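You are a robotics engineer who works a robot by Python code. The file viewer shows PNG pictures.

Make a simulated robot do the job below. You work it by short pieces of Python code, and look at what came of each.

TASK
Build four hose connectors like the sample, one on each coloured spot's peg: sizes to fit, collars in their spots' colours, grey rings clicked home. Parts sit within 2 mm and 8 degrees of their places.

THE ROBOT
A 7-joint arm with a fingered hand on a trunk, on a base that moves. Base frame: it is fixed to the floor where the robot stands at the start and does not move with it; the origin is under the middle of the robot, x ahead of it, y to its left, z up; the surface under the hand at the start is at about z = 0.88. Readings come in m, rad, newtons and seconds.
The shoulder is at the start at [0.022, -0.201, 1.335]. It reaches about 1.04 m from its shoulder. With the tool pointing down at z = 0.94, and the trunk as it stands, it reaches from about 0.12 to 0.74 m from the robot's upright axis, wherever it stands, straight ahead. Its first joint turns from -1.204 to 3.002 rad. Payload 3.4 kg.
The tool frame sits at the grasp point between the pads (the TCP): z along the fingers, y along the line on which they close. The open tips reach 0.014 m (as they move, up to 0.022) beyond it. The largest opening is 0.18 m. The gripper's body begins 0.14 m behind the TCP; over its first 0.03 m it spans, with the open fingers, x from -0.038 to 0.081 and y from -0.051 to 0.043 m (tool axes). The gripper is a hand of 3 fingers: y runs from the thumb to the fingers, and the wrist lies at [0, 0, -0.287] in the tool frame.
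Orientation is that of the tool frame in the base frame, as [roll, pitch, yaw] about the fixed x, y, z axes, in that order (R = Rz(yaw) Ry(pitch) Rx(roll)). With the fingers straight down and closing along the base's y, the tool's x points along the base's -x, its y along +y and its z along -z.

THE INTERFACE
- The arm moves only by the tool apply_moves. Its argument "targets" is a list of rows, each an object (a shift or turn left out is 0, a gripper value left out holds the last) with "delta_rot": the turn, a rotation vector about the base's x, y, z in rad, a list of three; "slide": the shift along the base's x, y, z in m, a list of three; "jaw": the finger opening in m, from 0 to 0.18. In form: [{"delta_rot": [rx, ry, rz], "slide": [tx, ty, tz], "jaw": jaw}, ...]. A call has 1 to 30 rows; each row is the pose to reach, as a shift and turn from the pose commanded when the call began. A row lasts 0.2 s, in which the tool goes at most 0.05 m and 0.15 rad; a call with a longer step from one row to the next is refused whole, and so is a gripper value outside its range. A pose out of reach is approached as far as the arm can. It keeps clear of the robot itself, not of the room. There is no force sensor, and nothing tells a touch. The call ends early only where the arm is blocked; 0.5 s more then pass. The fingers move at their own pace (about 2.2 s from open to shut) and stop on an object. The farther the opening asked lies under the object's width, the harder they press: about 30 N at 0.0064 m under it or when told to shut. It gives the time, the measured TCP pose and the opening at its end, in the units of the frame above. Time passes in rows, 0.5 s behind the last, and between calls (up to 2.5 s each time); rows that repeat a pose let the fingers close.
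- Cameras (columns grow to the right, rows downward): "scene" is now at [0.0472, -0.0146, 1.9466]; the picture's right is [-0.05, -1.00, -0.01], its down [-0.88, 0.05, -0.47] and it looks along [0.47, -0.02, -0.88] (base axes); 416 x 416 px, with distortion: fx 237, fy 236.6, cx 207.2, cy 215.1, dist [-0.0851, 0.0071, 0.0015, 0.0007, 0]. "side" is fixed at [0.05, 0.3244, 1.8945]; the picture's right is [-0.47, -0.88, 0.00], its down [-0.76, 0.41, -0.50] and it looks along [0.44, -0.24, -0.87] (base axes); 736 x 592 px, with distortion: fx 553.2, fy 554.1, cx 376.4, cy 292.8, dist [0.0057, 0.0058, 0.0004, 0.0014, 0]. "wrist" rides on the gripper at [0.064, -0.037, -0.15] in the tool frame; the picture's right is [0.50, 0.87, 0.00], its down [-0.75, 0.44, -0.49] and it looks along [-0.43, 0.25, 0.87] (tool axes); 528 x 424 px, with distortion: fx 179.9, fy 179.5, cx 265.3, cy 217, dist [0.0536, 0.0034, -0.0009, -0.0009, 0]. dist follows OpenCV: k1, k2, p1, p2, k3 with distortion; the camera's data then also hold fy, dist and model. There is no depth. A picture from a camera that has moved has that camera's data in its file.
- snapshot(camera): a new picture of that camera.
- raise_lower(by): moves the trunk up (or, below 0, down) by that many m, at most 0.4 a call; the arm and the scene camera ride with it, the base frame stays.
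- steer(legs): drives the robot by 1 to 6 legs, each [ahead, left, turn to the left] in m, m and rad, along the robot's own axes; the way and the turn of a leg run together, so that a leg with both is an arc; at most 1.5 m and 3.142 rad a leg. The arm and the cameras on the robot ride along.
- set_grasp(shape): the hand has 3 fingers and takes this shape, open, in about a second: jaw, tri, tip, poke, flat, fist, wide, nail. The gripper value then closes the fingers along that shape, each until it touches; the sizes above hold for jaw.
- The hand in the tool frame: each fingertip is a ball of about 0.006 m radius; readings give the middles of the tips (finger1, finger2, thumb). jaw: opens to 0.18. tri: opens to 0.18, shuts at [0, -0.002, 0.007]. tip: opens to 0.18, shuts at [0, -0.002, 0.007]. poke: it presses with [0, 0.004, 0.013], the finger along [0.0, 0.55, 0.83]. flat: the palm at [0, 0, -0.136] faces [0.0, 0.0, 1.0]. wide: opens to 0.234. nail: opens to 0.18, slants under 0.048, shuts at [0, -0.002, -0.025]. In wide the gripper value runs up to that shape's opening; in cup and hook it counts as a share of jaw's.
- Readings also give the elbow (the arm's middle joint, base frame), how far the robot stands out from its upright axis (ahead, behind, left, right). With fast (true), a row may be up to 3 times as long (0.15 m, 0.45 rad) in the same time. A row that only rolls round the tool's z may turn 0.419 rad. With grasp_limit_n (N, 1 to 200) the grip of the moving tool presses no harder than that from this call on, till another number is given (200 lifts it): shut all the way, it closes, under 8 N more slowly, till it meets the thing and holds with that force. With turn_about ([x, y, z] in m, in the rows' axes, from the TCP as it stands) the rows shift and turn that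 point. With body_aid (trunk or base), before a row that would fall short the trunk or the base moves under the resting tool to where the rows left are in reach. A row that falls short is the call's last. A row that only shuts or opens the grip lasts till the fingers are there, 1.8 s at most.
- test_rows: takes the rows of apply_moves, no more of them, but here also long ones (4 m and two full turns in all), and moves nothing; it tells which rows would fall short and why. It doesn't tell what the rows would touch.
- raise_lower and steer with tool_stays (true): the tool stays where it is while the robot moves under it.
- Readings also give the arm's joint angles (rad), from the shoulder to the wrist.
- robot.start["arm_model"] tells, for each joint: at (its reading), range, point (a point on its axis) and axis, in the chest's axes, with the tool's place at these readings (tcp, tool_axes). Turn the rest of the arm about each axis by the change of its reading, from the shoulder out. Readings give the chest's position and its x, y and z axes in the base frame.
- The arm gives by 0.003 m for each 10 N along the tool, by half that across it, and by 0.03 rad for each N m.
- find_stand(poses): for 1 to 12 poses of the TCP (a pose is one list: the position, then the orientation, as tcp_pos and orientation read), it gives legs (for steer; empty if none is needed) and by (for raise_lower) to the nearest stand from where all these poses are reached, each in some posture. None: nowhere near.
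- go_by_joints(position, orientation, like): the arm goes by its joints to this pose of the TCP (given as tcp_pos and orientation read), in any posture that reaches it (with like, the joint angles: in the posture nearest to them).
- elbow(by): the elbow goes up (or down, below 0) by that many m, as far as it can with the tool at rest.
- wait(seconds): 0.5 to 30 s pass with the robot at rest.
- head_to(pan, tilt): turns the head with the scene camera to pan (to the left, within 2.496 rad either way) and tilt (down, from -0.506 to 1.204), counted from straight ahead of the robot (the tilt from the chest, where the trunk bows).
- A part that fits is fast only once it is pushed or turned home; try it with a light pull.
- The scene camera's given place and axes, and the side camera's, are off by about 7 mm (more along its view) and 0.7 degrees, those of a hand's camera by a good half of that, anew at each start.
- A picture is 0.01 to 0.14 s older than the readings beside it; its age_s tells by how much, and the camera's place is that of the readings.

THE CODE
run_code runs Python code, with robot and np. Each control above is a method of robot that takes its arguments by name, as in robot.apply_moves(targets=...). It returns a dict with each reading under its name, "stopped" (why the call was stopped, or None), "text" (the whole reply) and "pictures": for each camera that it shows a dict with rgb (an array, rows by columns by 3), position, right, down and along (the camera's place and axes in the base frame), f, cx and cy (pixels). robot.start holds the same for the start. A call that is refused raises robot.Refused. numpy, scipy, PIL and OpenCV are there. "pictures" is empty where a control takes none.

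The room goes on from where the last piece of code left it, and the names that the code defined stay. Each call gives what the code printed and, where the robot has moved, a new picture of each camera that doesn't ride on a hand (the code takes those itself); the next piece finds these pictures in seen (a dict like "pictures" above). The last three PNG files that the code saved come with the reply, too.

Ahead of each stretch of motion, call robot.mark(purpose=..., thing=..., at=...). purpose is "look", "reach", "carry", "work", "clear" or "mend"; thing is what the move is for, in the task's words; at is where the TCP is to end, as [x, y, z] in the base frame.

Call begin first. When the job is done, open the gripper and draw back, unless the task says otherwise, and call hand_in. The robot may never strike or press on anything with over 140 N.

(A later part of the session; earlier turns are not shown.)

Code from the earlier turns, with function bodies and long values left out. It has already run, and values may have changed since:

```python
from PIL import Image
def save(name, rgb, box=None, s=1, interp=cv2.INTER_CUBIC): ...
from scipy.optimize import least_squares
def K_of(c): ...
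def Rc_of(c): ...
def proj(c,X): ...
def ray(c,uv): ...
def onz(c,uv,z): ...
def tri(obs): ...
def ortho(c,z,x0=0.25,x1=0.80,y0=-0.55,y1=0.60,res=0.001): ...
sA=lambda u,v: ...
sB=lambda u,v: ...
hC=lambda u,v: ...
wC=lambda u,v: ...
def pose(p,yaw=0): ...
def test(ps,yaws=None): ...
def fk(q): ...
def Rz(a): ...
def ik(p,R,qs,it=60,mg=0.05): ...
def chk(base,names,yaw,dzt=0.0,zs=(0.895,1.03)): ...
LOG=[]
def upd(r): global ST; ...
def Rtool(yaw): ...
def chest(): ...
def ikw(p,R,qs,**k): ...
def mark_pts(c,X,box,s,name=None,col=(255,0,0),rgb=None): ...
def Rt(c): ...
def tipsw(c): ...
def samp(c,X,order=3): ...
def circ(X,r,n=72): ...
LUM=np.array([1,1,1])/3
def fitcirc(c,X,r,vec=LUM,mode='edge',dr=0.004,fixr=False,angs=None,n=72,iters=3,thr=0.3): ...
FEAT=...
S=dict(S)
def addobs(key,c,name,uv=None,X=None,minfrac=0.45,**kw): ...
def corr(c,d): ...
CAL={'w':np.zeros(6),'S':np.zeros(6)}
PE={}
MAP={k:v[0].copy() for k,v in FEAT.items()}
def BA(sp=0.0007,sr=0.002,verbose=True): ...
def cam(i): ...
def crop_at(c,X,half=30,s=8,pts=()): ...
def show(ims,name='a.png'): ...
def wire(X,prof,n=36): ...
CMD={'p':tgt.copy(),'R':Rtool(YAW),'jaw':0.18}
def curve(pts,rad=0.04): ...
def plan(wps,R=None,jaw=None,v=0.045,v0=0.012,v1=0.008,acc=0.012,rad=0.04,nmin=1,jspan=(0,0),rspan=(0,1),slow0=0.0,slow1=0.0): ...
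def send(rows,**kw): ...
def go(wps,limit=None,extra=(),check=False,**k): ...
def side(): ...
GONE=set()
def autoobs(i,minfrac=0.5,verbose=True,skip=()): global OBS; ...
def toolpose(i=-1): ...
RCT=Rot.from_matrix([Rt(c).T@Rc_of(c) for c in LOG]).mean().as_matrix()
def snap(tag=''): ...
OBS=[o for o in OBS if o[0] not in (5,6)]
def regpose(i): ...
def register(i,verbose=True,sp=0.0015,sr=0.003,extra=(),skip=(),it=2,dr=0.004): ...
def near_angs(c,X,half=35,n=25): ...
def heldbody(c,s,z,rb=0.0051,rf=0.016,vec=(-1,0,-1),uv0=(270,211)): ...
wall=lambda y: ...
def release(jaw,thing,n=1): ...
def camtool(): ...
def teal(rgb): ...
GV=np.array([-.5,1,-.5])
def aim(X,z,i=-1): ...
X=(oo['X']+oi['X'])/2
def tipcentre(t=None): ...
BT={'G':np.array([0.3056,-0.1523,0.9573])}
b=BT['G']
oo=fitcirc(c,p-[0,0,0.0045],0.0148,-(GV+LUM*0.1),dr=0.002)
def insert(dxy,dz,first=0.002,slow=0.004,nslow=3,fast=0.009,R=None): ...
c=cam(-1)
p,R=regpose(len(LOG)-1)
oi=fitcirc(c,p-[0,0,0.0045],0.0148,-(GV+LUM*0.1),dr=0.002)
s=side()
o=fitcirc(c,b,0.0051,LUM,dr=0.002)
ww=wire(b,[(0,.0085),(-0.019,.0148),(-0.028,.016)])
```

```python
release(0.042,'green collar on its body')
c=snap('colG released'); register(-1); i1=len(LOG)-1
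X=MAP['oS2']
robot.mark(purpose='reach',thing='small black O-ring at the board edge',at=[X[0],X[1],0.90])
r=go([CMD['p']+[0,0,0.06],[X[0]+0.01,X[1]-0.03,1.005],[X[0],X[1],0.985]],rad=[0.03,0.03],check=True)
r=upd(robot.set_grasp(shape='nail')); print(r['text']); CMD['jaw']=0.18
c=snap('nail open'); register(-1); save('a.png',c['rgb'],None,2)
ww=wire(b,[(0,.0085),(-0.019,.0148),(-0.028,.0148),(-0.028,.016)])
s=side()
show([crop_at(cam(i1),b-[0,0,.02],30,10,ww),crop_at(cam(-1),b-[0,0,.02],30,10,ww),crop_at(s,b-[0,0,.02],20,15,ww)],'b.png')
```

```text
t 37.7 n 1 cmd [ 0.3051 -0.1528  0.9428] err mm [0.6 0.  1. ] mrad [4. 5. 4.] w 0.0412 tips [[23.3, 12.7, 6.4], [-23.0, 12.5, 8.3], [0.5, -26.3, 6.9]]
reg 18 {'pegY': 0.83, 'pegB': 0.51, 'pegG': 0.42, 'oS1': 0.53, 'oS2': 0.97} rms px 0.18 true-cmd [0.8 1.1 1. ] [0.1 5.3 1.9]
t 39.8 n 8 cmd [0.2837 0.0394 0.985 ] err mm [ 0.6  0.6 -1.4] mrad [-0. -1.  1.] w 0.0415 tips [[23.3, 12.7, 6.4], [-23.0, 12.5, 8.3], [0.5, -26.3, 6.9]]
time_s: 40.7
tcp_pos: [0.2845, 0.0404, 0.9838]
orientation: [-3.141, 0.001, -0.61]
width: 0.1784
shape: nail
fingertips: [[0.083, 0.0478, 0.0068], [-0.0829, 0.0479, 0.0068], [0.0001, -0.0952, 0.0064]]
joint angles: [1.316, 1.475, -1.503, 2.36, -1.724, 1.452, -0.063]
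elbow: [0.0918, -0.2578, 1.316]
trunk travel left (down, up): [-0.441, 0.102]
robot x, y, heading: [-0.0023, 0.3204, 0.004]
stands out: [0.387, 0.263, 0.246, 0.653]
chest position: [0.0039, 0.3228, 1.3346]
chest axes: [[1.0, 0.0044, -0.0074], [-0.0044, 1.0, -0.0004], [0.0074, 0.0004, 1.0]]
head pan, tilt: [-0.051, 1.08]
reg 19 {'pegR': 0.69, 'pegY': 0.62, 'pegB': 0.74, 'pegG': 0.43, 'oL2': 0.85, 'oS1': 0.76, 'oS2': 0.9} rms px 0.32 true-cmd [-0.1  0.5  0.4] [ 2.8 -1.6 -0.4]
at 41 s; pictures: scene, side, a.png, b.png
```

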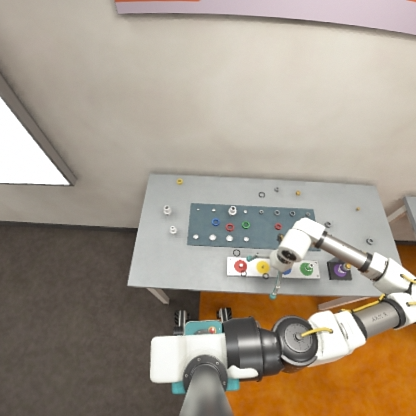

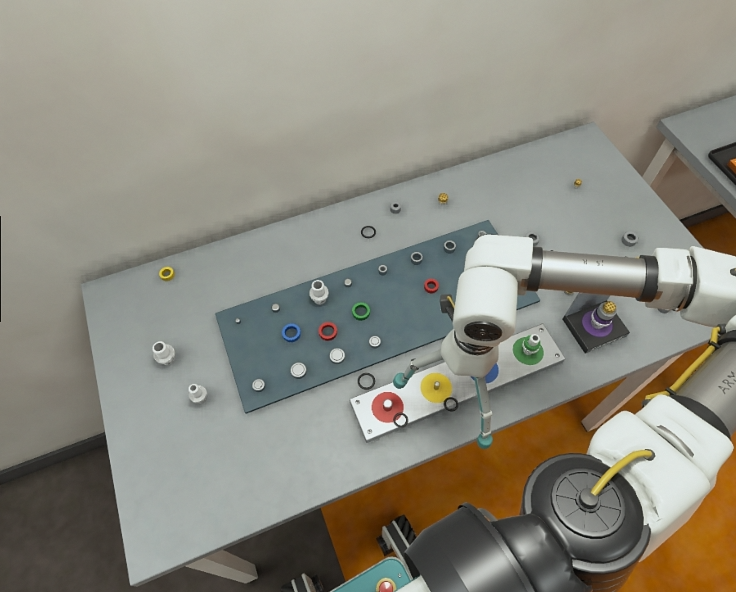

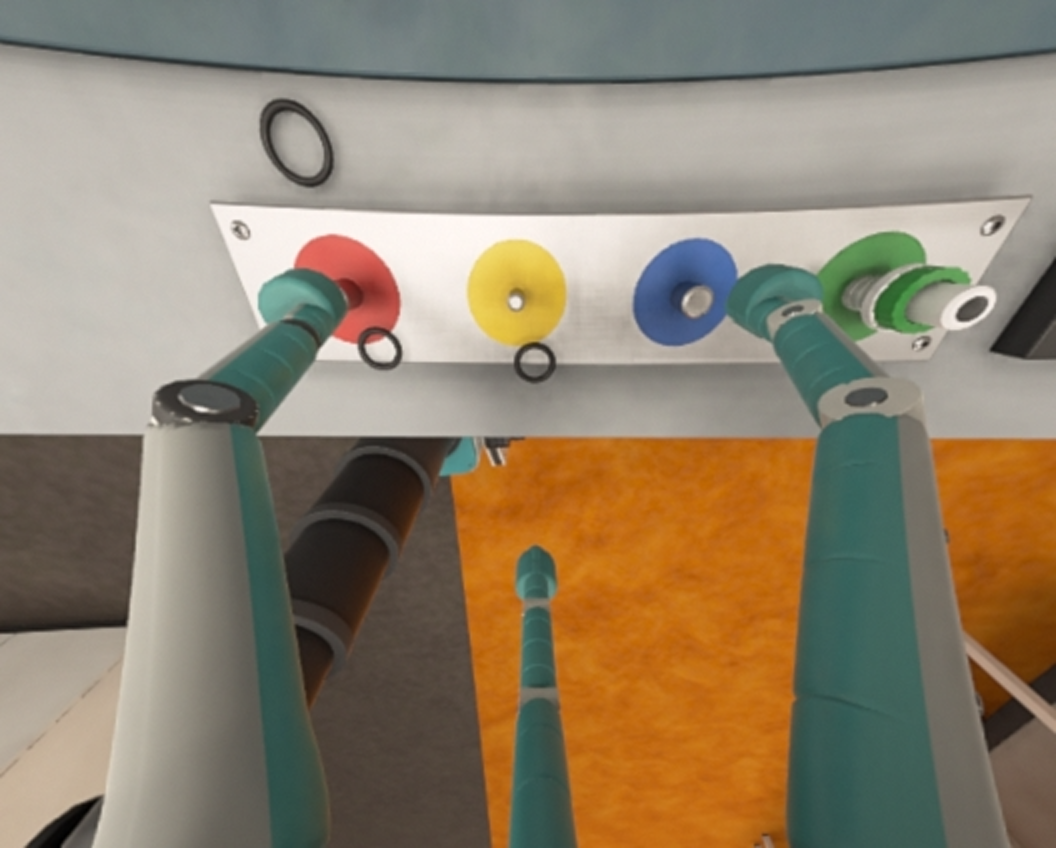

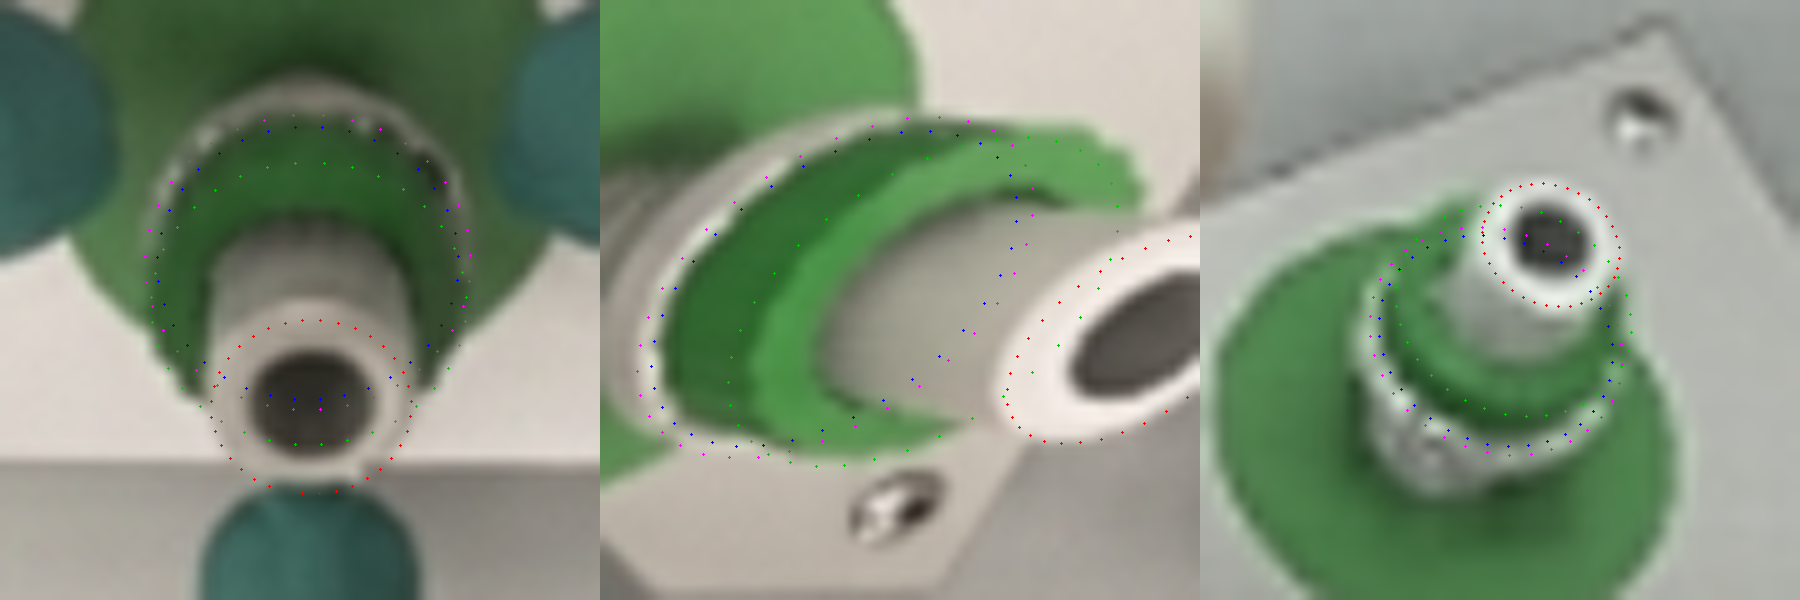

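```python
t=aim(X,0.922); d=t-CMD['p']
fr=[0.03,0.08,0.15,0.24,0.35,0.48,0.63,0.78,0.92,1.0]
r=send([{'slide':list(map(float,d*f_)),'jaw':0.037} for f_ in fr]); print(r['text'])
c=snap('over oS2'); register(-1); c=cam(-1); s=side()
o=fitcirc(c,X,0.0118,LUM,'dark'); print(o['X'],o['r'],o['frac'],o['uv'])
save('a.png',c['rgb'],None,2)
show([crop_at(c,X+[0,0,.01],50,8),crop_at(s,X+[0,0,.02],40,10)],'b.png')
```

```text
t 44.0 n 10 cmd [0.2837 0.0389 0.9218] err mm [ 1.  -0.3 -0.5] mrad [1. 0. 1.] w 0.0363 tips [[20.9, 13.2, -24.6], [-21.6, 12.1, -25.1], [0.0, -25.0, -23.9]]
time_s: 44.0
tcp_pos: [0.2847, 0.0386, 0.9213]
orientation: [-3.141, 0.001, -0.61]
width: 0.0363
shape: nail
fingertips: [[0.0209, 0.0132, -0.0246], [-0.0216, 0.0121, -0.0251], [0.0, -0.025, -0.0239]]
joint angles: [1.196, 1.436, -1.571, 2.309, -1.869, 1.326, -0.047]
elbow: [0.0984, -0.2543, 1.3049]
joints allow a turn about the tool's z of: [2.967, -2.967]
trunk travel left (down, up): [-0.441, 0.102]
robot x, y, heading: [-0.0023, 0.3204, 0.004]
stands out: [0.389, 0.263, 0.246, 0.65]
chest position: [0.0038, 0.3228, 1.3346]
chest axes: [[1.0, 0.0043, -0.0074], [-0.0043, 1.0, -0.0003], [0.0074, 0.0004, 1.0]]
head pan, tilt: [-0.051, 1.08]
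reg 20 {'pegR': 0.92, 'pegY': 0.65, 'pegB': 0.65, 'pegG': 0.5, 'oL2': 0.78, 'oS1': 0.49, 'oS2': 0.68} rms px 0.41 true-cmd [-1.1  0.5  0.3] [ 2.8 -0.6 -1.2]
[0.28429196 0.03929834 0.90075584] 0.011723013200400154 0.6805555555555556 [266.60278168 198.95409907]
at 44 s; pictures: scene, side, a.png, b.png
```

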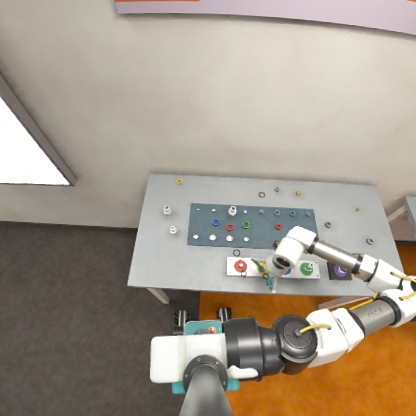

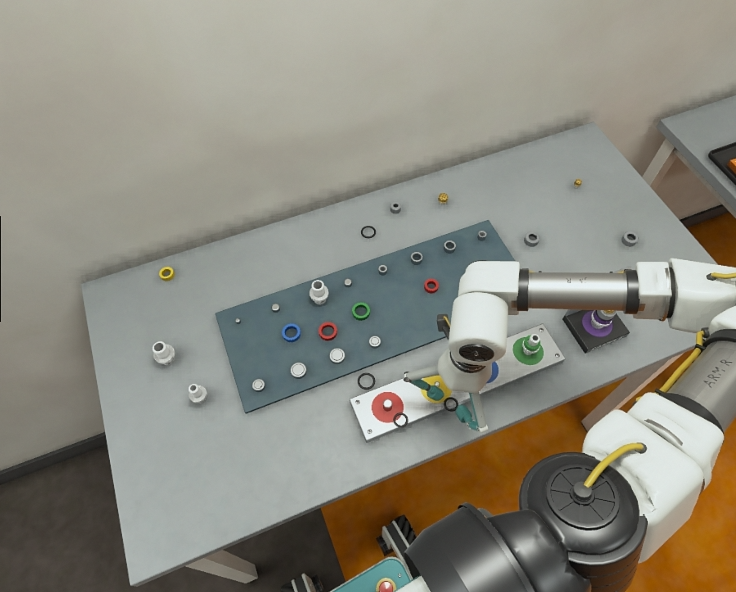

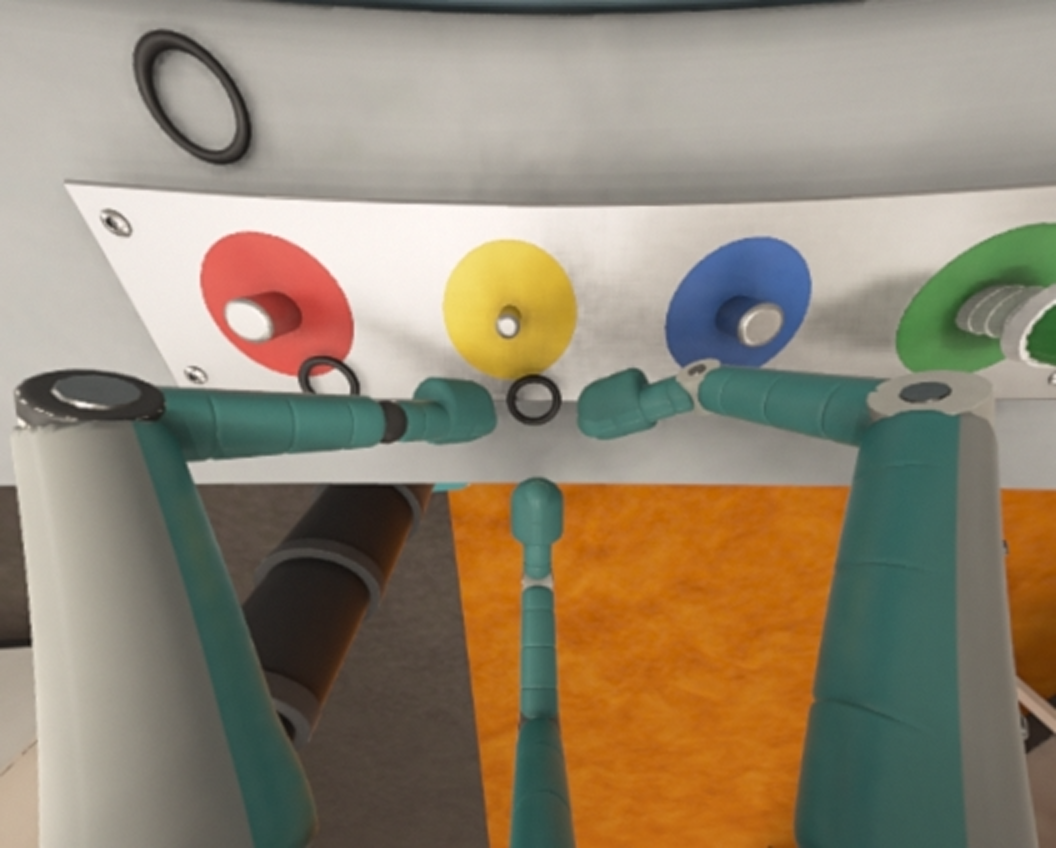

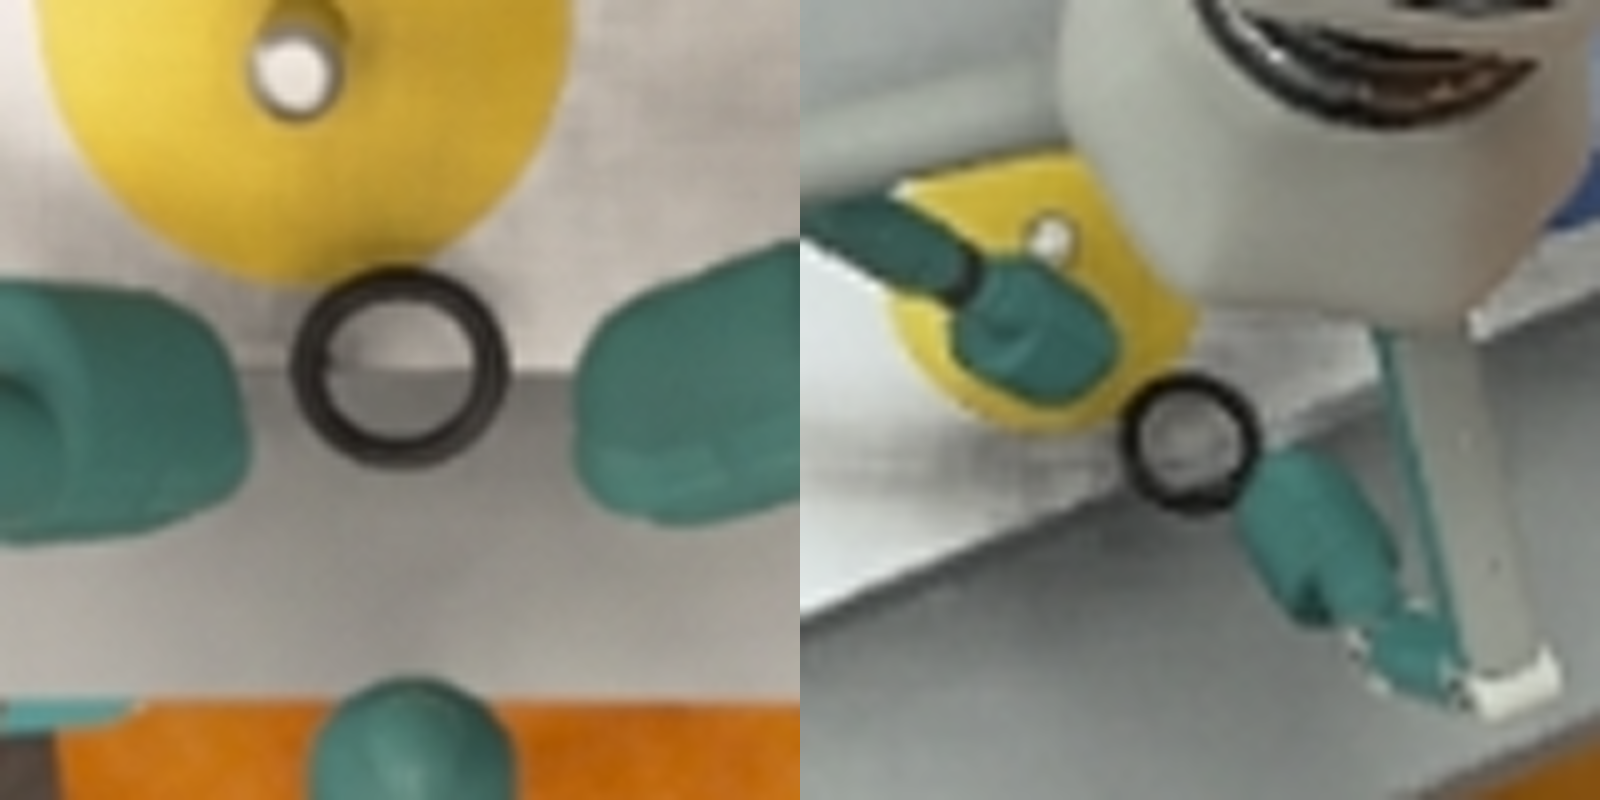

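```python
ZOFF=float((RCT@CAL['w'][:3])[2]); print(ZOFF)
def BA2(sp=0.0012,sr=0.0025,intr=False,verbose=True):
    names=sorted({o[1] for o in OBS}); keys=sorted({o[0] for o in OBS if o[0]!='S'})
    by={k:[(names.index(o[1]),o[2],0.5 if o[1][0]=='m' else 0.2) for o in OBS if o[0]==k] for k in keys+['S']}
    x0=np.r_[CAL['w'],CAL['S'],np.zeros(5),np.concatenate([PE.get(k,np.zeros(6)) for k in keys]),np.concatenate([MAP[n] for n in names])]
    def un(x): return x[:6],x[6:12],x[12:17],x[17:17+6*len(keys)].reshape(-1,6),x[17+6*len(keys):].reshape(-1,3)
    def f(x,full=False):
        cw,cs,ci,pe,P=un(x); out=[]
        for k in keys+['S']:
            c=corr(S,cs) if k=='S' else corr(corr(LOG[k],pe[keys.index(k)]),cw)
            if k!='S':
                c['f']=c['f']*(1+ci[0]); c['fy']=c['fy']*(1+ci[0]+ci[4]); c['cx']+=ci[1]*180; c['cy']+=ci[2]*180; c['dist']=c['dist']+[ci[3],0,0,0,0]
            out.append(((proj(c,P[[b[0] for b in by[k]]])-np.array([b[1] for b in by[k]]))/np.array([b[2] for b in by[k]])[:,None]).ravel())
        if full: return out
        D=dict(zip(names,P))
        out+=[cw/([.003]*3+[.005]*3),cs/([.007]*3+[.012]*3),(pe/([sp]*3+[sr]*3)).ravel(),ci/(0.01 if intr else 1e-6),[((RCT@cw[:3])[2]-ZOFF)/0.0001]]
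        for grp in (['pegR','pegY','pegB','pegG'],['disc0','disc1','disc2','disc3'],['oL1','oL2'],['mFR','mNR','mFL','mNL']):
            out.append(np.diff([D[g][2] for g in grp])/0.0001)
        for grp in (['pegR','pegY','pegB','pegG'],['disc0','disc1','disc2','disc3']):
            out.append(np.diff([D[g] for g in grp],2,axis=0).ravel()/0.0001)
        return np.concatenate(out)
    o=least_squares(f,x0,x_scale=0.001,loss='soft_l1',f_scale=2)
    cw,cs,ci,pe,P=un(o.x)
    print('cost',o.cost,'wrist',(cw*1000).round(1),'side',(cs*1000).round(1),'intr',ci.round(4))
    if verbose:
        for k,p,res in zip(keys+['S'],list(pe)+[np.zeros(6)],f(o.x,True)): print(k,(p*1000).round(1),'rms',np.sqrt(np.mean(res**2)).round(2),len(res)//2)
        for n,p in zip(names,P): print(n,p.round(4))
    if not intr:
        CAL['w']=cw; CAL['S']=cs
        for k,p in zip(keys,pe): PE[k]=p
        for n,p in zip(names,P): MAP[n]=p
for i in (9,12,16,19,20): autoobs(i,minfrac=0.6)
BA2(intr=True,verbose=False); BA2()
ims=[]
c=cam(20)
Image.fromarray(mark_pts(c,np.vstack([circ(MAP[k],FEAT[k][1],40) for k in ('pegR','pegY','pegB','pegG','oL2','oS1','oS2')]),(40,0,528,230),3)).save('a.png')
```

```text
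0.0033230744303805243
9 {'pegY': ([0.2, 0.0], 0.92), 'pegB': ([0.4, 0.1], 0.72), 'oS1': ([-0.2, -0.1], 1.0), 'oS2': ([0.1, -0.2], 1.0)}
12 {'pegY': ([1.1, 0.1], 0.71), 'pegB': ([0.2, -0.3], 0.9), 'oL2': ([-1.0, 0.2], 0.88), 'oS2': ([-1.8, 0.5], 0.64), 'disc2': ([-0.1, -0.1], 0.89)}
16 {'pegY': ([0.1, 0.0], 0.92), 'pegB': ([0.3, 0.1], 0.75), 'oS1': ([-0.1, -0.0], 1.0), 'oS2': ([0.2, -0.0], 0.76)}
19 {'pegR': ([-0.1, 0.6], 0.75), 'pegY': ([0.0, 0.1], 0.93), 'pegB': ([0.2, -0.2], 0.89), 'oL2': ([-0.1, -0.3], 0.85), 'oS1': ([0.4, 0.4], 0.76), 'oS2': ([0.3, -0.1], 0.93)}
20 {'pegR': ([-0.0, 0.8], 0.94), 'pegY': ([0.0, 0.1], 0.92), 'pegB': ([0.1, -0.2], 0.81), 'oL2': ([-0.0, -0.3], 0.78), 'oS2': ([0.6, -0.1], 0.68)}
cost 30.073844286161552 wrist [-2.3 -1.8  2.8  6.3 -1.3  5.9] side [-3.9 -0.2 -2.2  1.7  4.5 -6.6] intr [ 0.0035 -0.004   0.0022 -0.0019 -0.0011]
cost 32.77025992593357 wrist [-1.1 -1.6  2.9  7.7 -1.6  5.5] side [-3.4  2.3 -2.4  4.2  4.1 -6.6] intr [ 0. -0. -0. -0. -0.]
0 [ 0.2 -0.8  0.3  1.5 -0.1 -0.8] rms 0.62 6
1 [-0.3  0.4  0.2  0.   0.1 -0.3] rms 0.47 12
2 [ 0.5  0.3  0.4 -1.4  1.8 -0.8] rms 0.28 9
4 [-0.6  0.8  0.2 -0.2  0.5  2.1] rms 0.81 6
7 [-0.3 -0.5 -0.6 -0.2 -2.5 -0.8] rms 0.59 7
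9 [-0.3  0.6  0.2 -0.8 -0.7  1.5] rms 0.38 4
12 [ 0.1 -0.3  0.5  0.8  2.   2.3] rms 1.07 5
16 [ 0.2 -0.3 -0.7  0.3 -1.3  0.2] rms 0.18 4
19 [ 0.  -0.2 -0.6  1.  -0.1 -1.8] rms 0.5 6
20 [ 0.4 -0.1  0.   0.5 -0.1 -0. ] rms 0.86 5
S [0. 0. 0. 0. 0. 0.] rms 0.49 16
disc0 [0.4894 0.3424 0.8961]
disc1 [0.4816 0.2626 0.8961]
disc2 [0.4738 0.1829 0.8961]
disc3 [0.4661 0.1031 0.8961]
mFL [0.679  0.3626 0.8858]
mFR [ 0.6181 -0.2725  0.8857]
mNL [0.4537 0.3847 0.8858]
mNR [ 0.3921 -0.2507  0.8858]
oL1 [ 0.7213 -0.0152  0.8802]
oL2 [0.4044 0.1544 0.8802]
oS1 [0.3012 0.1371 0.9009]
oS2 [0.2835 0.0397 0.9008]
pegB [ 0.3151 -0.0529  0.8996]
pegG [ 0.3053 -0.1526  0.8997]
pegR [0.3346 0.1464 0.8997]
pegY [0.3249 0.0467 0.8996]
at 44 s; pictures: a.png
```

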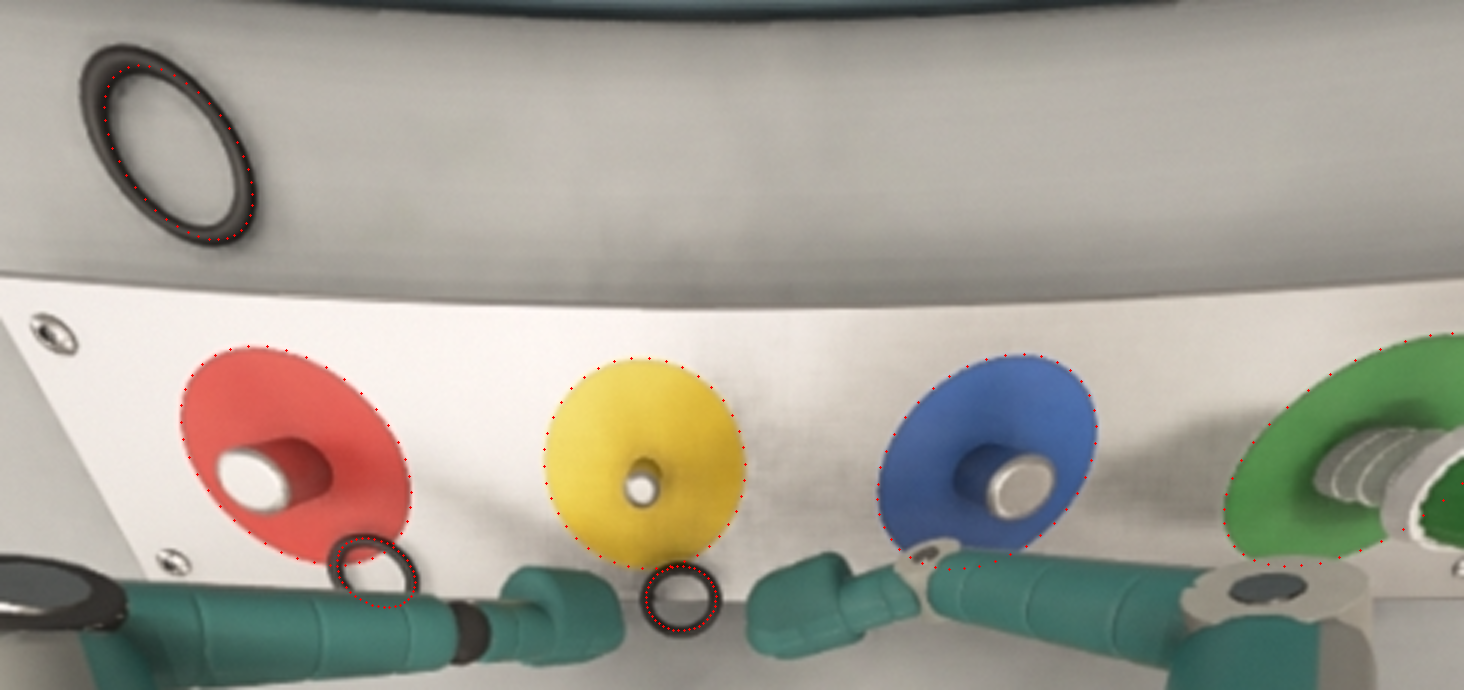

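```python
_fit0=fitcirc
def fitband(c,X,r,dr=0.003,fixr=False,angs=None,n=72,iters=3,w=0.002,**kw):
    X=np.array(X,float); a=np.arange(n)*2*np.pi/n if angs is None else np.radians(angs)
    U=np.c_[np.cos(a),np.sin(a),0*a]; pix=np.linalg.norm(X-c['position'])/c['f']
    vd=(X-c['position']); vd/=np.linalg.norm(vd)
    T=np.c_[-U[:,1],U[:,0],0*a]; N=np.cross(T,vd); N/=np.linalg.norm(N,axis=1,keepdims=True)
    hw=w/np.abs((N*U).sum(1))     # apparent half width in the ring's plane
    for it in range(iters):
        d=max(dr*(0.5**it),1.0*pix)+hw.max()+1.2*pix; ts=np.linspace(-d,d,121); st=ts[1]-ts[0]
        v,ok=samp(c,X+(r+ts)[None,:,None]*U[:,None,:]); g=np.gradient(v@LUM,axis=1)
        t=np.zeros(len(a)); m=np.zeros(len(a)); ww=np.zeros(len(a))
        for j in range(len(a)):
            k=int(round(max(hw[j],0.8*pix)/st)); 
            sc=np.minimum(-g[j,:-2*k],g[j,2*k:]); i=sc.argmax(); q=max(int(0.8*pix/st),2)
            lo=max(i-q,0); i0=lo+np.argmax(-g[j,lo:i+q+1]); lo=i+2*k-q; i1=lo+np.argmax(g[j,lo:i+2*k+q+1])
            t[j]=(ts[i0]+ts[i1])/2; m[j]=sc[i]; ww[j]=(ts[i1]-ts[i0])/2/hw[j]*w
        good=ok.all(1)&(m>0.3*np.percentile(m,75))&(m>0)
        if good.sum()<8: return None
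        Pp=(X+(r+t)[:,None]*U)[good][:,:2]
        f=lambda p:(np.linalg.norm(Pp-p[:2],axis=1)-(r if fixr else p[2]))/pix
        o=least_squares(f,np.r_[X[:2],r],loss='cauchy',f_scale=0.25,x_scale=pix); X[:2]=o.x[:2]; r=r if fixr else o.x[2]
    res=f(o.x); inl=np.abs(res)<0.5
    return dict(X=X,r=r,frac=inl.sum()/len(a),rms=float(np.sqrt(np.mean(res[inl]**2))) if inl.any() else 9,uv=proj(c,X)[0],pts=np.c_[Pp,np.full(len(Pp),X[2])],w=float(np.median(ww[good])))
def fitcirc(c,X,r,vec=LUM,mode='edge',**kw):
    if mode=='dark' and np.linalg.norm(np.array(X)-c['position'])/c['f']<0.0016: return fitband(c,X,r,**kw)
    return _fit0(c,X,r,vec,mode,**kw)
for k in ('oS2','oL2'):
    o=fitband(cam(20),MAP[k],FEAT[k][1]); print(k,o['X'].round(4),o['r'],o['w'],o['frac'],o['rms'])
keep=[o for o in OBS if o[1][0]=='m' and o[0]!='S']
for i in (4,7,9,12,16,19,20):
    autoobs(i,minfrac=0.6,verbose=False,skip=('oS2','pegY','pegR') if i==12 else ()); OBS+=[o for o in keep if o[0]==i]
BA2()
CT=camtool()
for i in (16,19,20): register(i)
```

```text
oS2 [0.283  0.0398 0.9008] 0.01171246953538924 0.002096709390099427 1.0 0.08257635266701861
oL2 [0.4052 0.1559 0.8802] 0.015304280669264552 0.002161253804852204 1.0 0.0433732243379199
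cost 22.693322108445486 wrist [-0.8 -2.3  2.5  5.4 -2.4  4.7] side [-0.5  3.6 -3.1  6.   1.7 -5.6] intr [ 0. -0. -0. -0. -0.]
0 [ 0.4 -0.5  0.   1.4 -0.5 -0.8] rms 0.41 6
1 [-0.5  0.6 -0.2 -0.3  0.4 -0. ] rms 0.48 12
2 [ 0.9  0.7 -0.2 -0.2  1.3 -0.6] rms 0.38 9
4 [-1.   0.7 -0.4 -1.8  1.1  1.8] rms 0.69 6
7 [-0.3 -0.7 -0.4 -0.  -2.6 -1.2] rms 0.59 5
9 [-0.3  0.4  0.3 -0.9 -0.6  1.2] rms 0.32 4
12 [ 0.1 -0.   0.9  0.9 -0.   0.9] rms 0.33 3
16 [ 0.2 -0.4 -0.6  0.2 -1.1 -0.1] rms 0.31 4
19 [ 0.  -0.5 -0.2  0.9  0.4 -0.7] rms 0.21 6
20 [ 0.3 -0.2  0.5  1.   0.9  0.7] rms 0.44 6
S [0. 0. 0. 0. 0. 0.] rms 0.49 16
disc0 [0.4896 0.3422 0.8971]
disc1 [0.4818 0.2625 0.8971]
disc2 [0.474  0.1828 0.8971]
disc3 [0.4662 0.1032 0.8971]
mFL [0.6796 0.3627 0.8866]
mFR [ 0.6184 -0.2724  0.8866]
mNL [0.4538 0.3847 0.8866]
mNR [ 0.3923 -0.2504  0.8866]
oL1 [ 0.7214 -0.0152  0.8817]
oL2 [0.4049 0.1543 0.8817]
oS1 [0.3013 0.137  0.9013]
oS2 [0.2837 0.0395 0.9012]
pegB [ 0.3154 -0.053   0.8998]
pegG [ 0.3056 -0.1526  0.8998]
pegR [0.3348 0.146  0.8998]
pegY [0.3251 0.0465 0.8998]
reg 16 {'pegR': 0.5, 'pegY': 0.9, 'pegB': 0.67, 'pegG': 0.49, 'oS1': 1.0, 'oS2': 0.76} rms px 0.20 true-cmd [-0.1  1.1  0.7] [1.6 8.  2.9]
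reg 19 {'pegR': 0.56, 'pegY': 0.53, 'pegB': 0.65, 'pegG': 0.43, 'oL2': 1.0, 'oS1': 1.0, 'oS2': 1.0} rms px 0.24 true-cmd [ 0.   1.1 -0.1] [-1.3  1.9 -0.5]
reg 20 {'pegR': 0.58, 'pegY': 0.56, 'pegB': 0.6, 'pegG': 0.5, 'oL2': 1.0, 'oS1': 0.62, 'oS2': 1.0} rms px 0.22 true-cmd [-1.   0.6  0.1] [-0.3  2.7 -1.1]
at 44 s; pictures: none, as the robot has not moved
```

```python
TAB=0.8797; BRD=0.8994; MAT=0.8862
X=MAP['oS2']; t=aim(X,0.8852,20); t[0]-=0.0004; print(t)
r=go([t],v=0.015,v1=0.003,acc=0.004)
c=snap('near oS2'); register(-1); c=cam(-1); s=side()
o=fitcirc(c,X,0.0118,LUM,'dark'); print(o['X'],o['r'],o['frac'],o['uv'])
def balls(i=-1):
    if i<0: i+=len(LOG)
    p,R=regpose(i); c=cam(i); out=[]
    for t in p+LOG[i]['tips']@R.T:
        d=t-c['position']; d/=np.linalg.norm(d); e1=np.cross(d,[0,0,1.]); e1/=np.linalg.norm(e1); e2=np.cross(d,e1); a_=np.linspace(0,2*np.pi,24)[:,None]
        out.append(t+0.006*(e1*np.cos(a_)+e2*np.sin(a_)))
    return [np.vstack(out)]
print(regpose(len(LOG)-1)[0])
show([crop_at(c,X,50,8,balls()),crop_at(s,X,25,16,balls())],'b.png')
```

```text
[0.28421737 0.03882381 0.88517175]
t 45.2 n 4 cmd [0.2842 0.0388 0.8852] err mm [ 1.5 -0.3  0.6] mrad [1. 0. 2.] w 0.0363 tips [[20.9, 13.2, -24.6], [-21.6, 12.1, -25.1], [0.0, -25.0, -23.9]]
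reg 21 {'pegR': 0.56, 'pegY': 0.51, 'pegB': 0.58, 'oL2': 0.61, 'oS2': 1.0} rms px 0.19 true-cmd [0.5 0.6 0.4] [-0.2  4.5  0.1]
[0.28364875 0.03944833 0.90119   ] 0.011778804443239338 1.0 [266.83239981 219.67139511]
[0.284682   0.03944147 0.88560491]
at 45 s; pictures: scene, side, b.png
```

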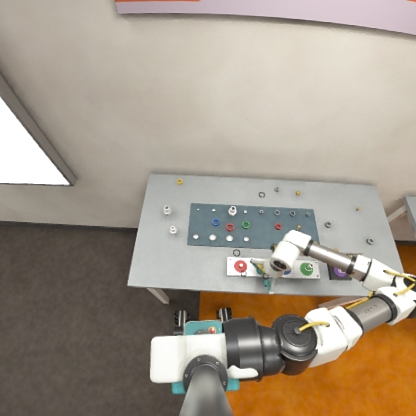

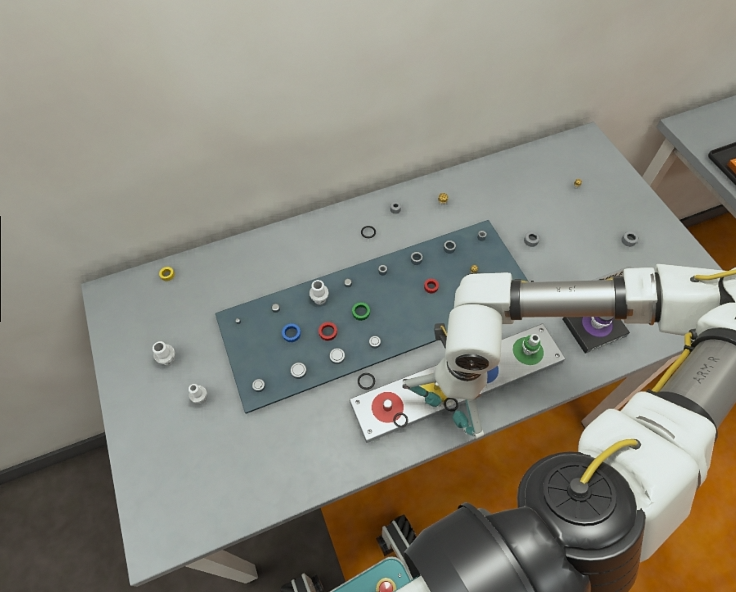

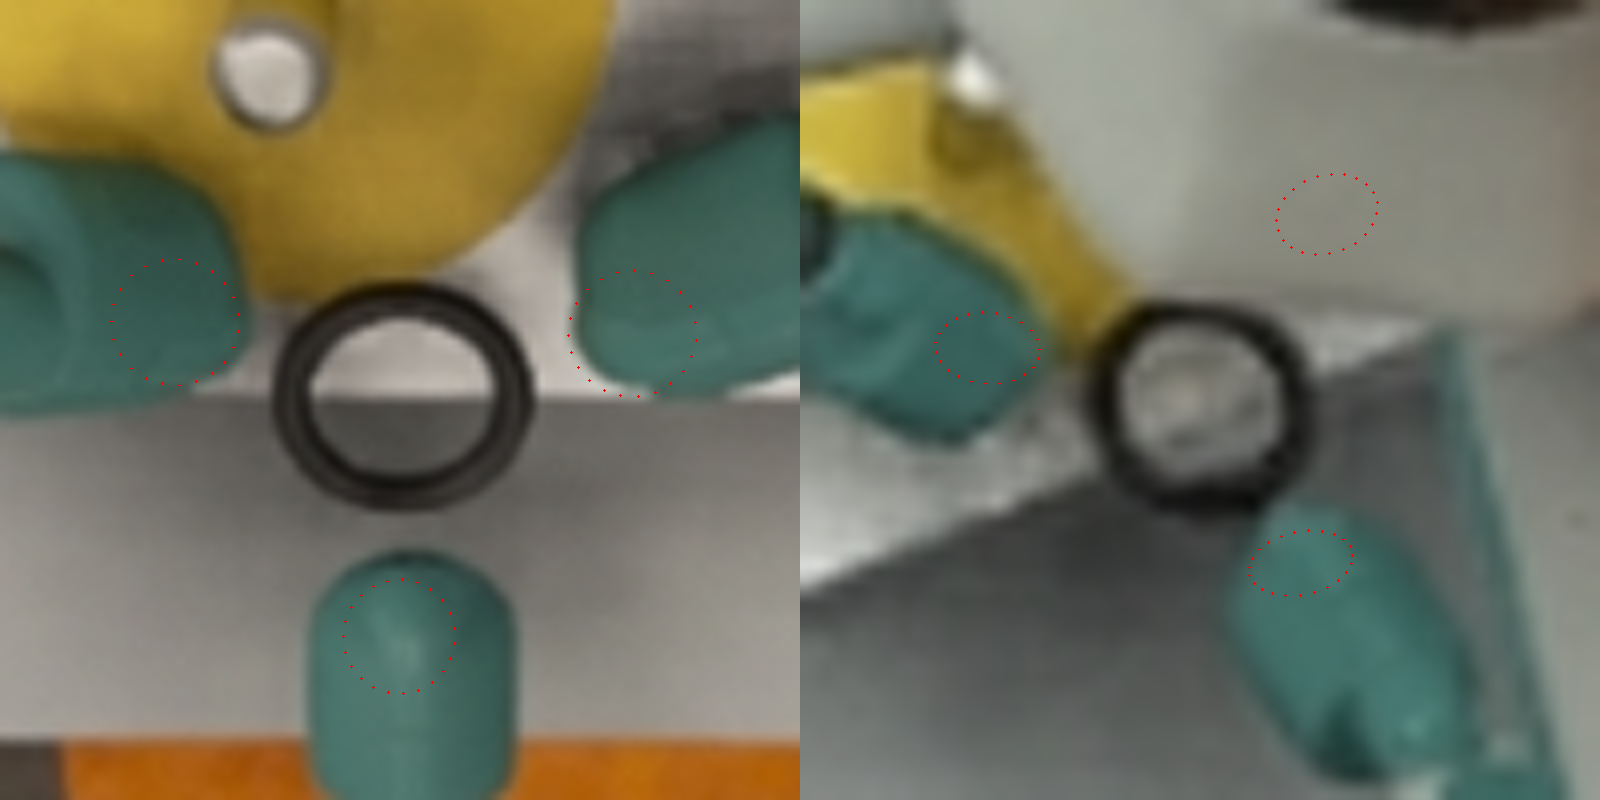

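```python
r=send([{'slide':[-0.0007,0.0005,-0.003]},{'slide':[-0.0007,0.0005,-0.0054]}])
c=snap('on oS2'); register(-1); c=cam(-1); s=side()
o=fitcirc(c,X,0.0118,LUM,'dark'); print(o['X'],o['r'],o['frac'],o['uv'])
print(regpose(len(LOG)-1)[0])
show([crop_at(c,X,50,8,balls()),crop_at(s,X,25,16,balls())],'b.png')
```

```text
t 45.9 n 2 cmd [0.2835 0.0393 0.8798] err mm [0.9 1.  2.9] mrad [ 3. -2. -0.] w 0.0367 tips [[20.9, 13.2, -24.6], [-21.6, 12.1, -25.1], [-0.1, -24.0, -24.9]]
reg 22 {'pegR': 0.57, 'pegY': 0.51, 'pegB': 0.6, 'oL2': 0.57, 'oS2': 1.0} rms px 0.21 true-cmd [0.4 1.2 2.2] [ 1.4  2.6 -0.7]
[0.2836237  0.03943308 0.90119   ] 0.011796545033578573 1.0 [268.09571479 220.93508494]
[0.28386759 0.04054276 0.88196407]
at 46 s; pictures: scene, side, b.png
```

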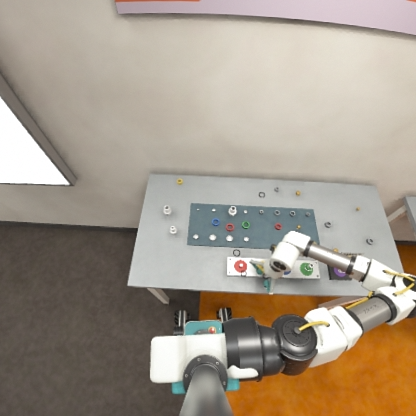

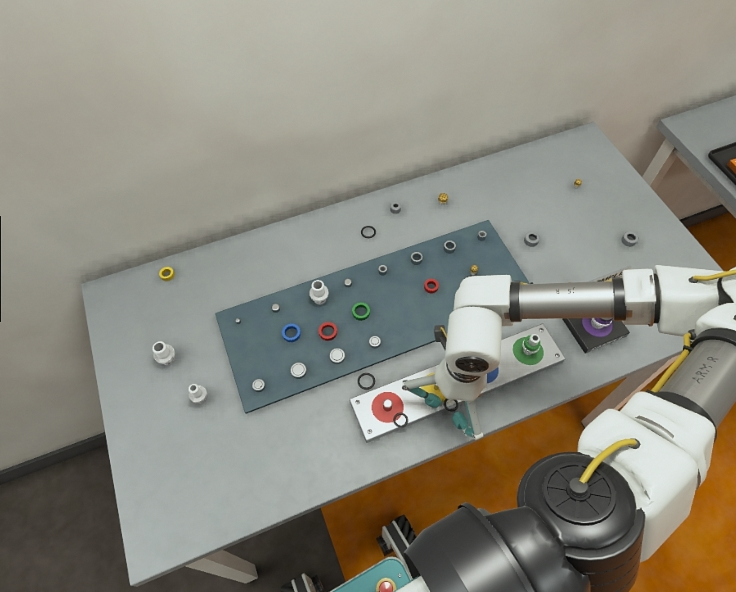

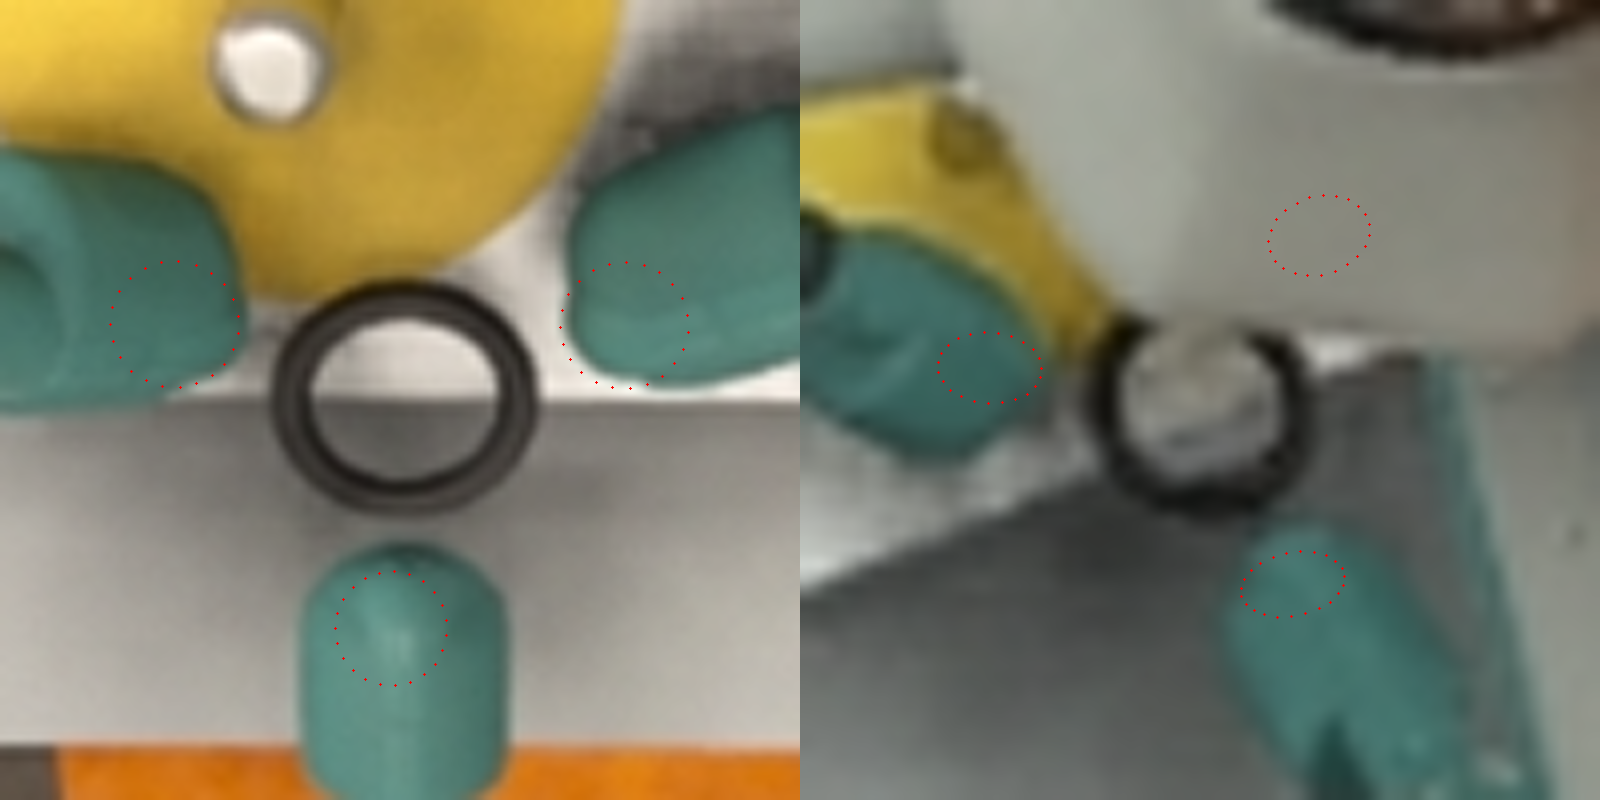

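```python
r=send([{'jaw':0.0}],grasp_limit_n=5)
c=snap('shut oS2'); register(-1,skip=('oS2',)); c=cam(-1); s=side()
o=fitcirc(c,X,0.0118,LUM,'dark'); print(o['X'],o['r'],o['frac'],o['uv'])
print(regpose(len(LOG)-1)[0],tipcentre())
show([crop_at(c,X,50,8,balls()),crop_at(s,X,25,16,balls())],'b.png')
```

```text
t 47.0 n 1 cmd [0.2835 0.0393 0.8798] err mm [0.7 0.6 2.2] mrad [ 2.  1. -0.] w 0.0249 tips [[16.9, 9.0, -26.1], [-15.5, 8.1, -24.7], [0.5, -16.8, -25.8]]
reg 23 {'pegR': 0.57, 'pegY': 0.51, 'pegB': 0.58, 'oL2': 0.54} rms px 0.23 true-cmd [-0.5  1.6  1.7] [ 0.8  4.3 -0.6]
[0.28335809 0.03994632 0.90119   ] 0.01177101743755434 0.7361111111111112 [267.92546471 220.65227188]
[0.28300185 0.04094559 0.8814782 ] (array([ 0.00090825,  0.00105289, -0.02553333]), np.float64(0.01785756074189652))
at 47 s; pictures: scene, side, b.png
```

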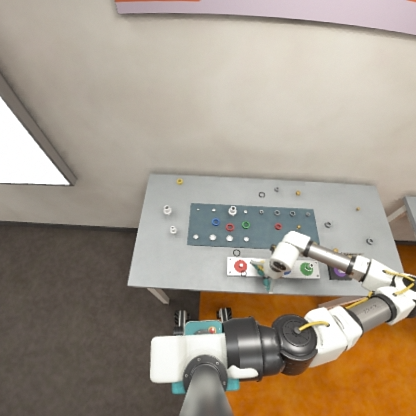

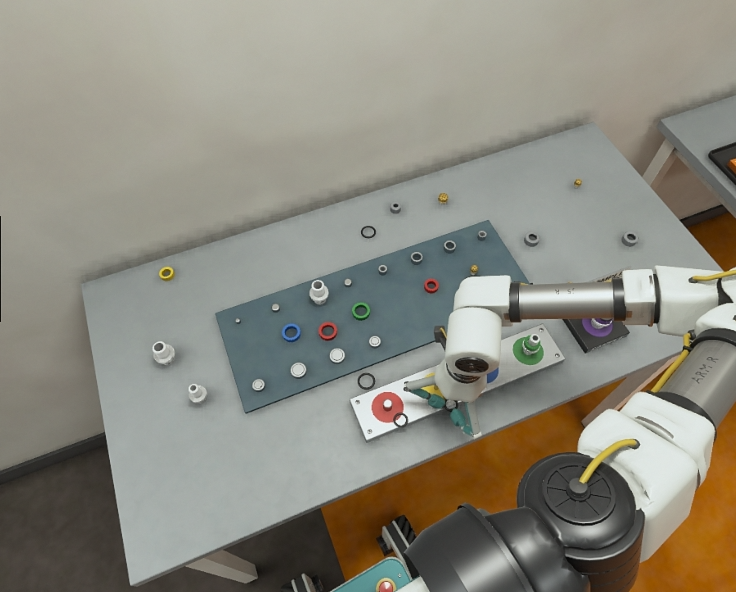

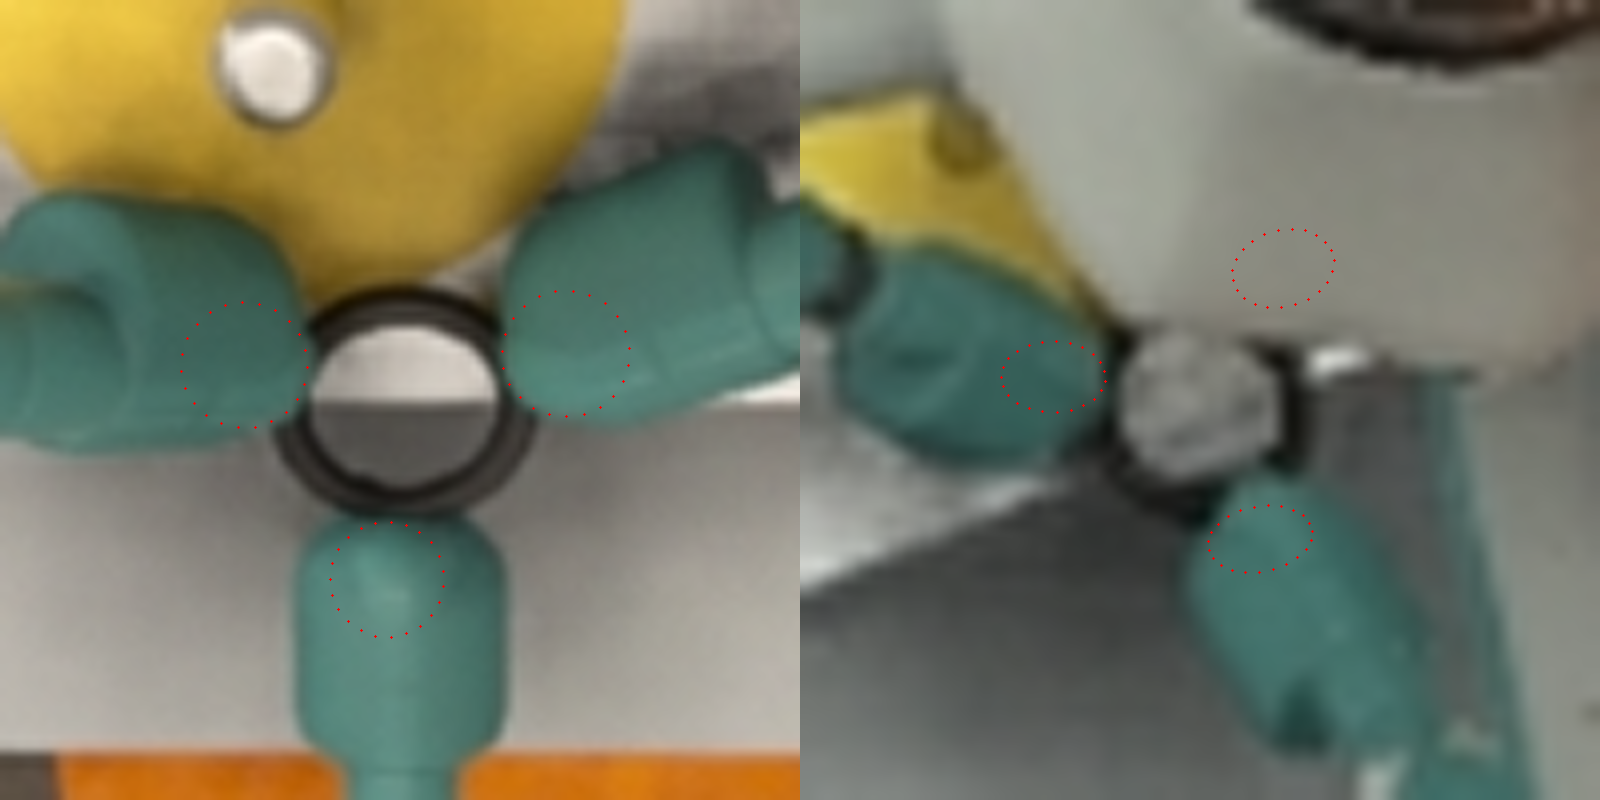

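```python
GONE.add('oS2')
robot.mark(purpose='carry',thing='small O-ring onto the green connector',at=[b[0],b[1],0.925])
r=send([{'slide':[0,0,0.008*k]} for k in (1,2,3)])
c=snap('lift oS2'); register(-1); c=cam(-1); s=side(); p,R=regpose(len(LOG)-1)
o=fitcirc(c,p+[0,0,0.0197],0.0118,LUM,'dark'); print(o['X'],o['r'],o['frac'],o['uv'])
print(p,tipcentre())
show([crop_at(c,o['X'],50,8,[circ(o['X'],0.0118,36)]),crop_at(s,o['X'],25,16,[circ(o['X'],0.0118,36)])],'b.png')
```

```text
t 48.2 n 3 cmd [0.2835 0.0393 0.9038] err mm [-0.6  0.1  1. ] mrad [ 2.  1. -1.] w 0.0232 tips [[15.7, 8.4, -25.7], [-14.7, 9.2, -26.1], [0.7, -15.9, -26.1]]
reg 24 {'pegR': 0.64, 'pegY': 0.56, 'pegB': 0.58, 'pegG': 0.51, 'oL2': 0.78, 'oS1': 0.51} rms px 0.28 true-cmd [-1.5  0.7  0.5] [ 0.3  3.7 -1.4]
[0.28427389 0.03981995 0.9240104 ] 0.011612085921379849 0.6527777777777778 [266.79323393 218.7034472 ]
[0.28201559 0.04005119 0.9043104 ] (array([ 0.0002981 ,  0.00112772, -0.02596667]), np.float64(0.017032459743546276))
at 48 s; pictures: scene, side, b.png
```

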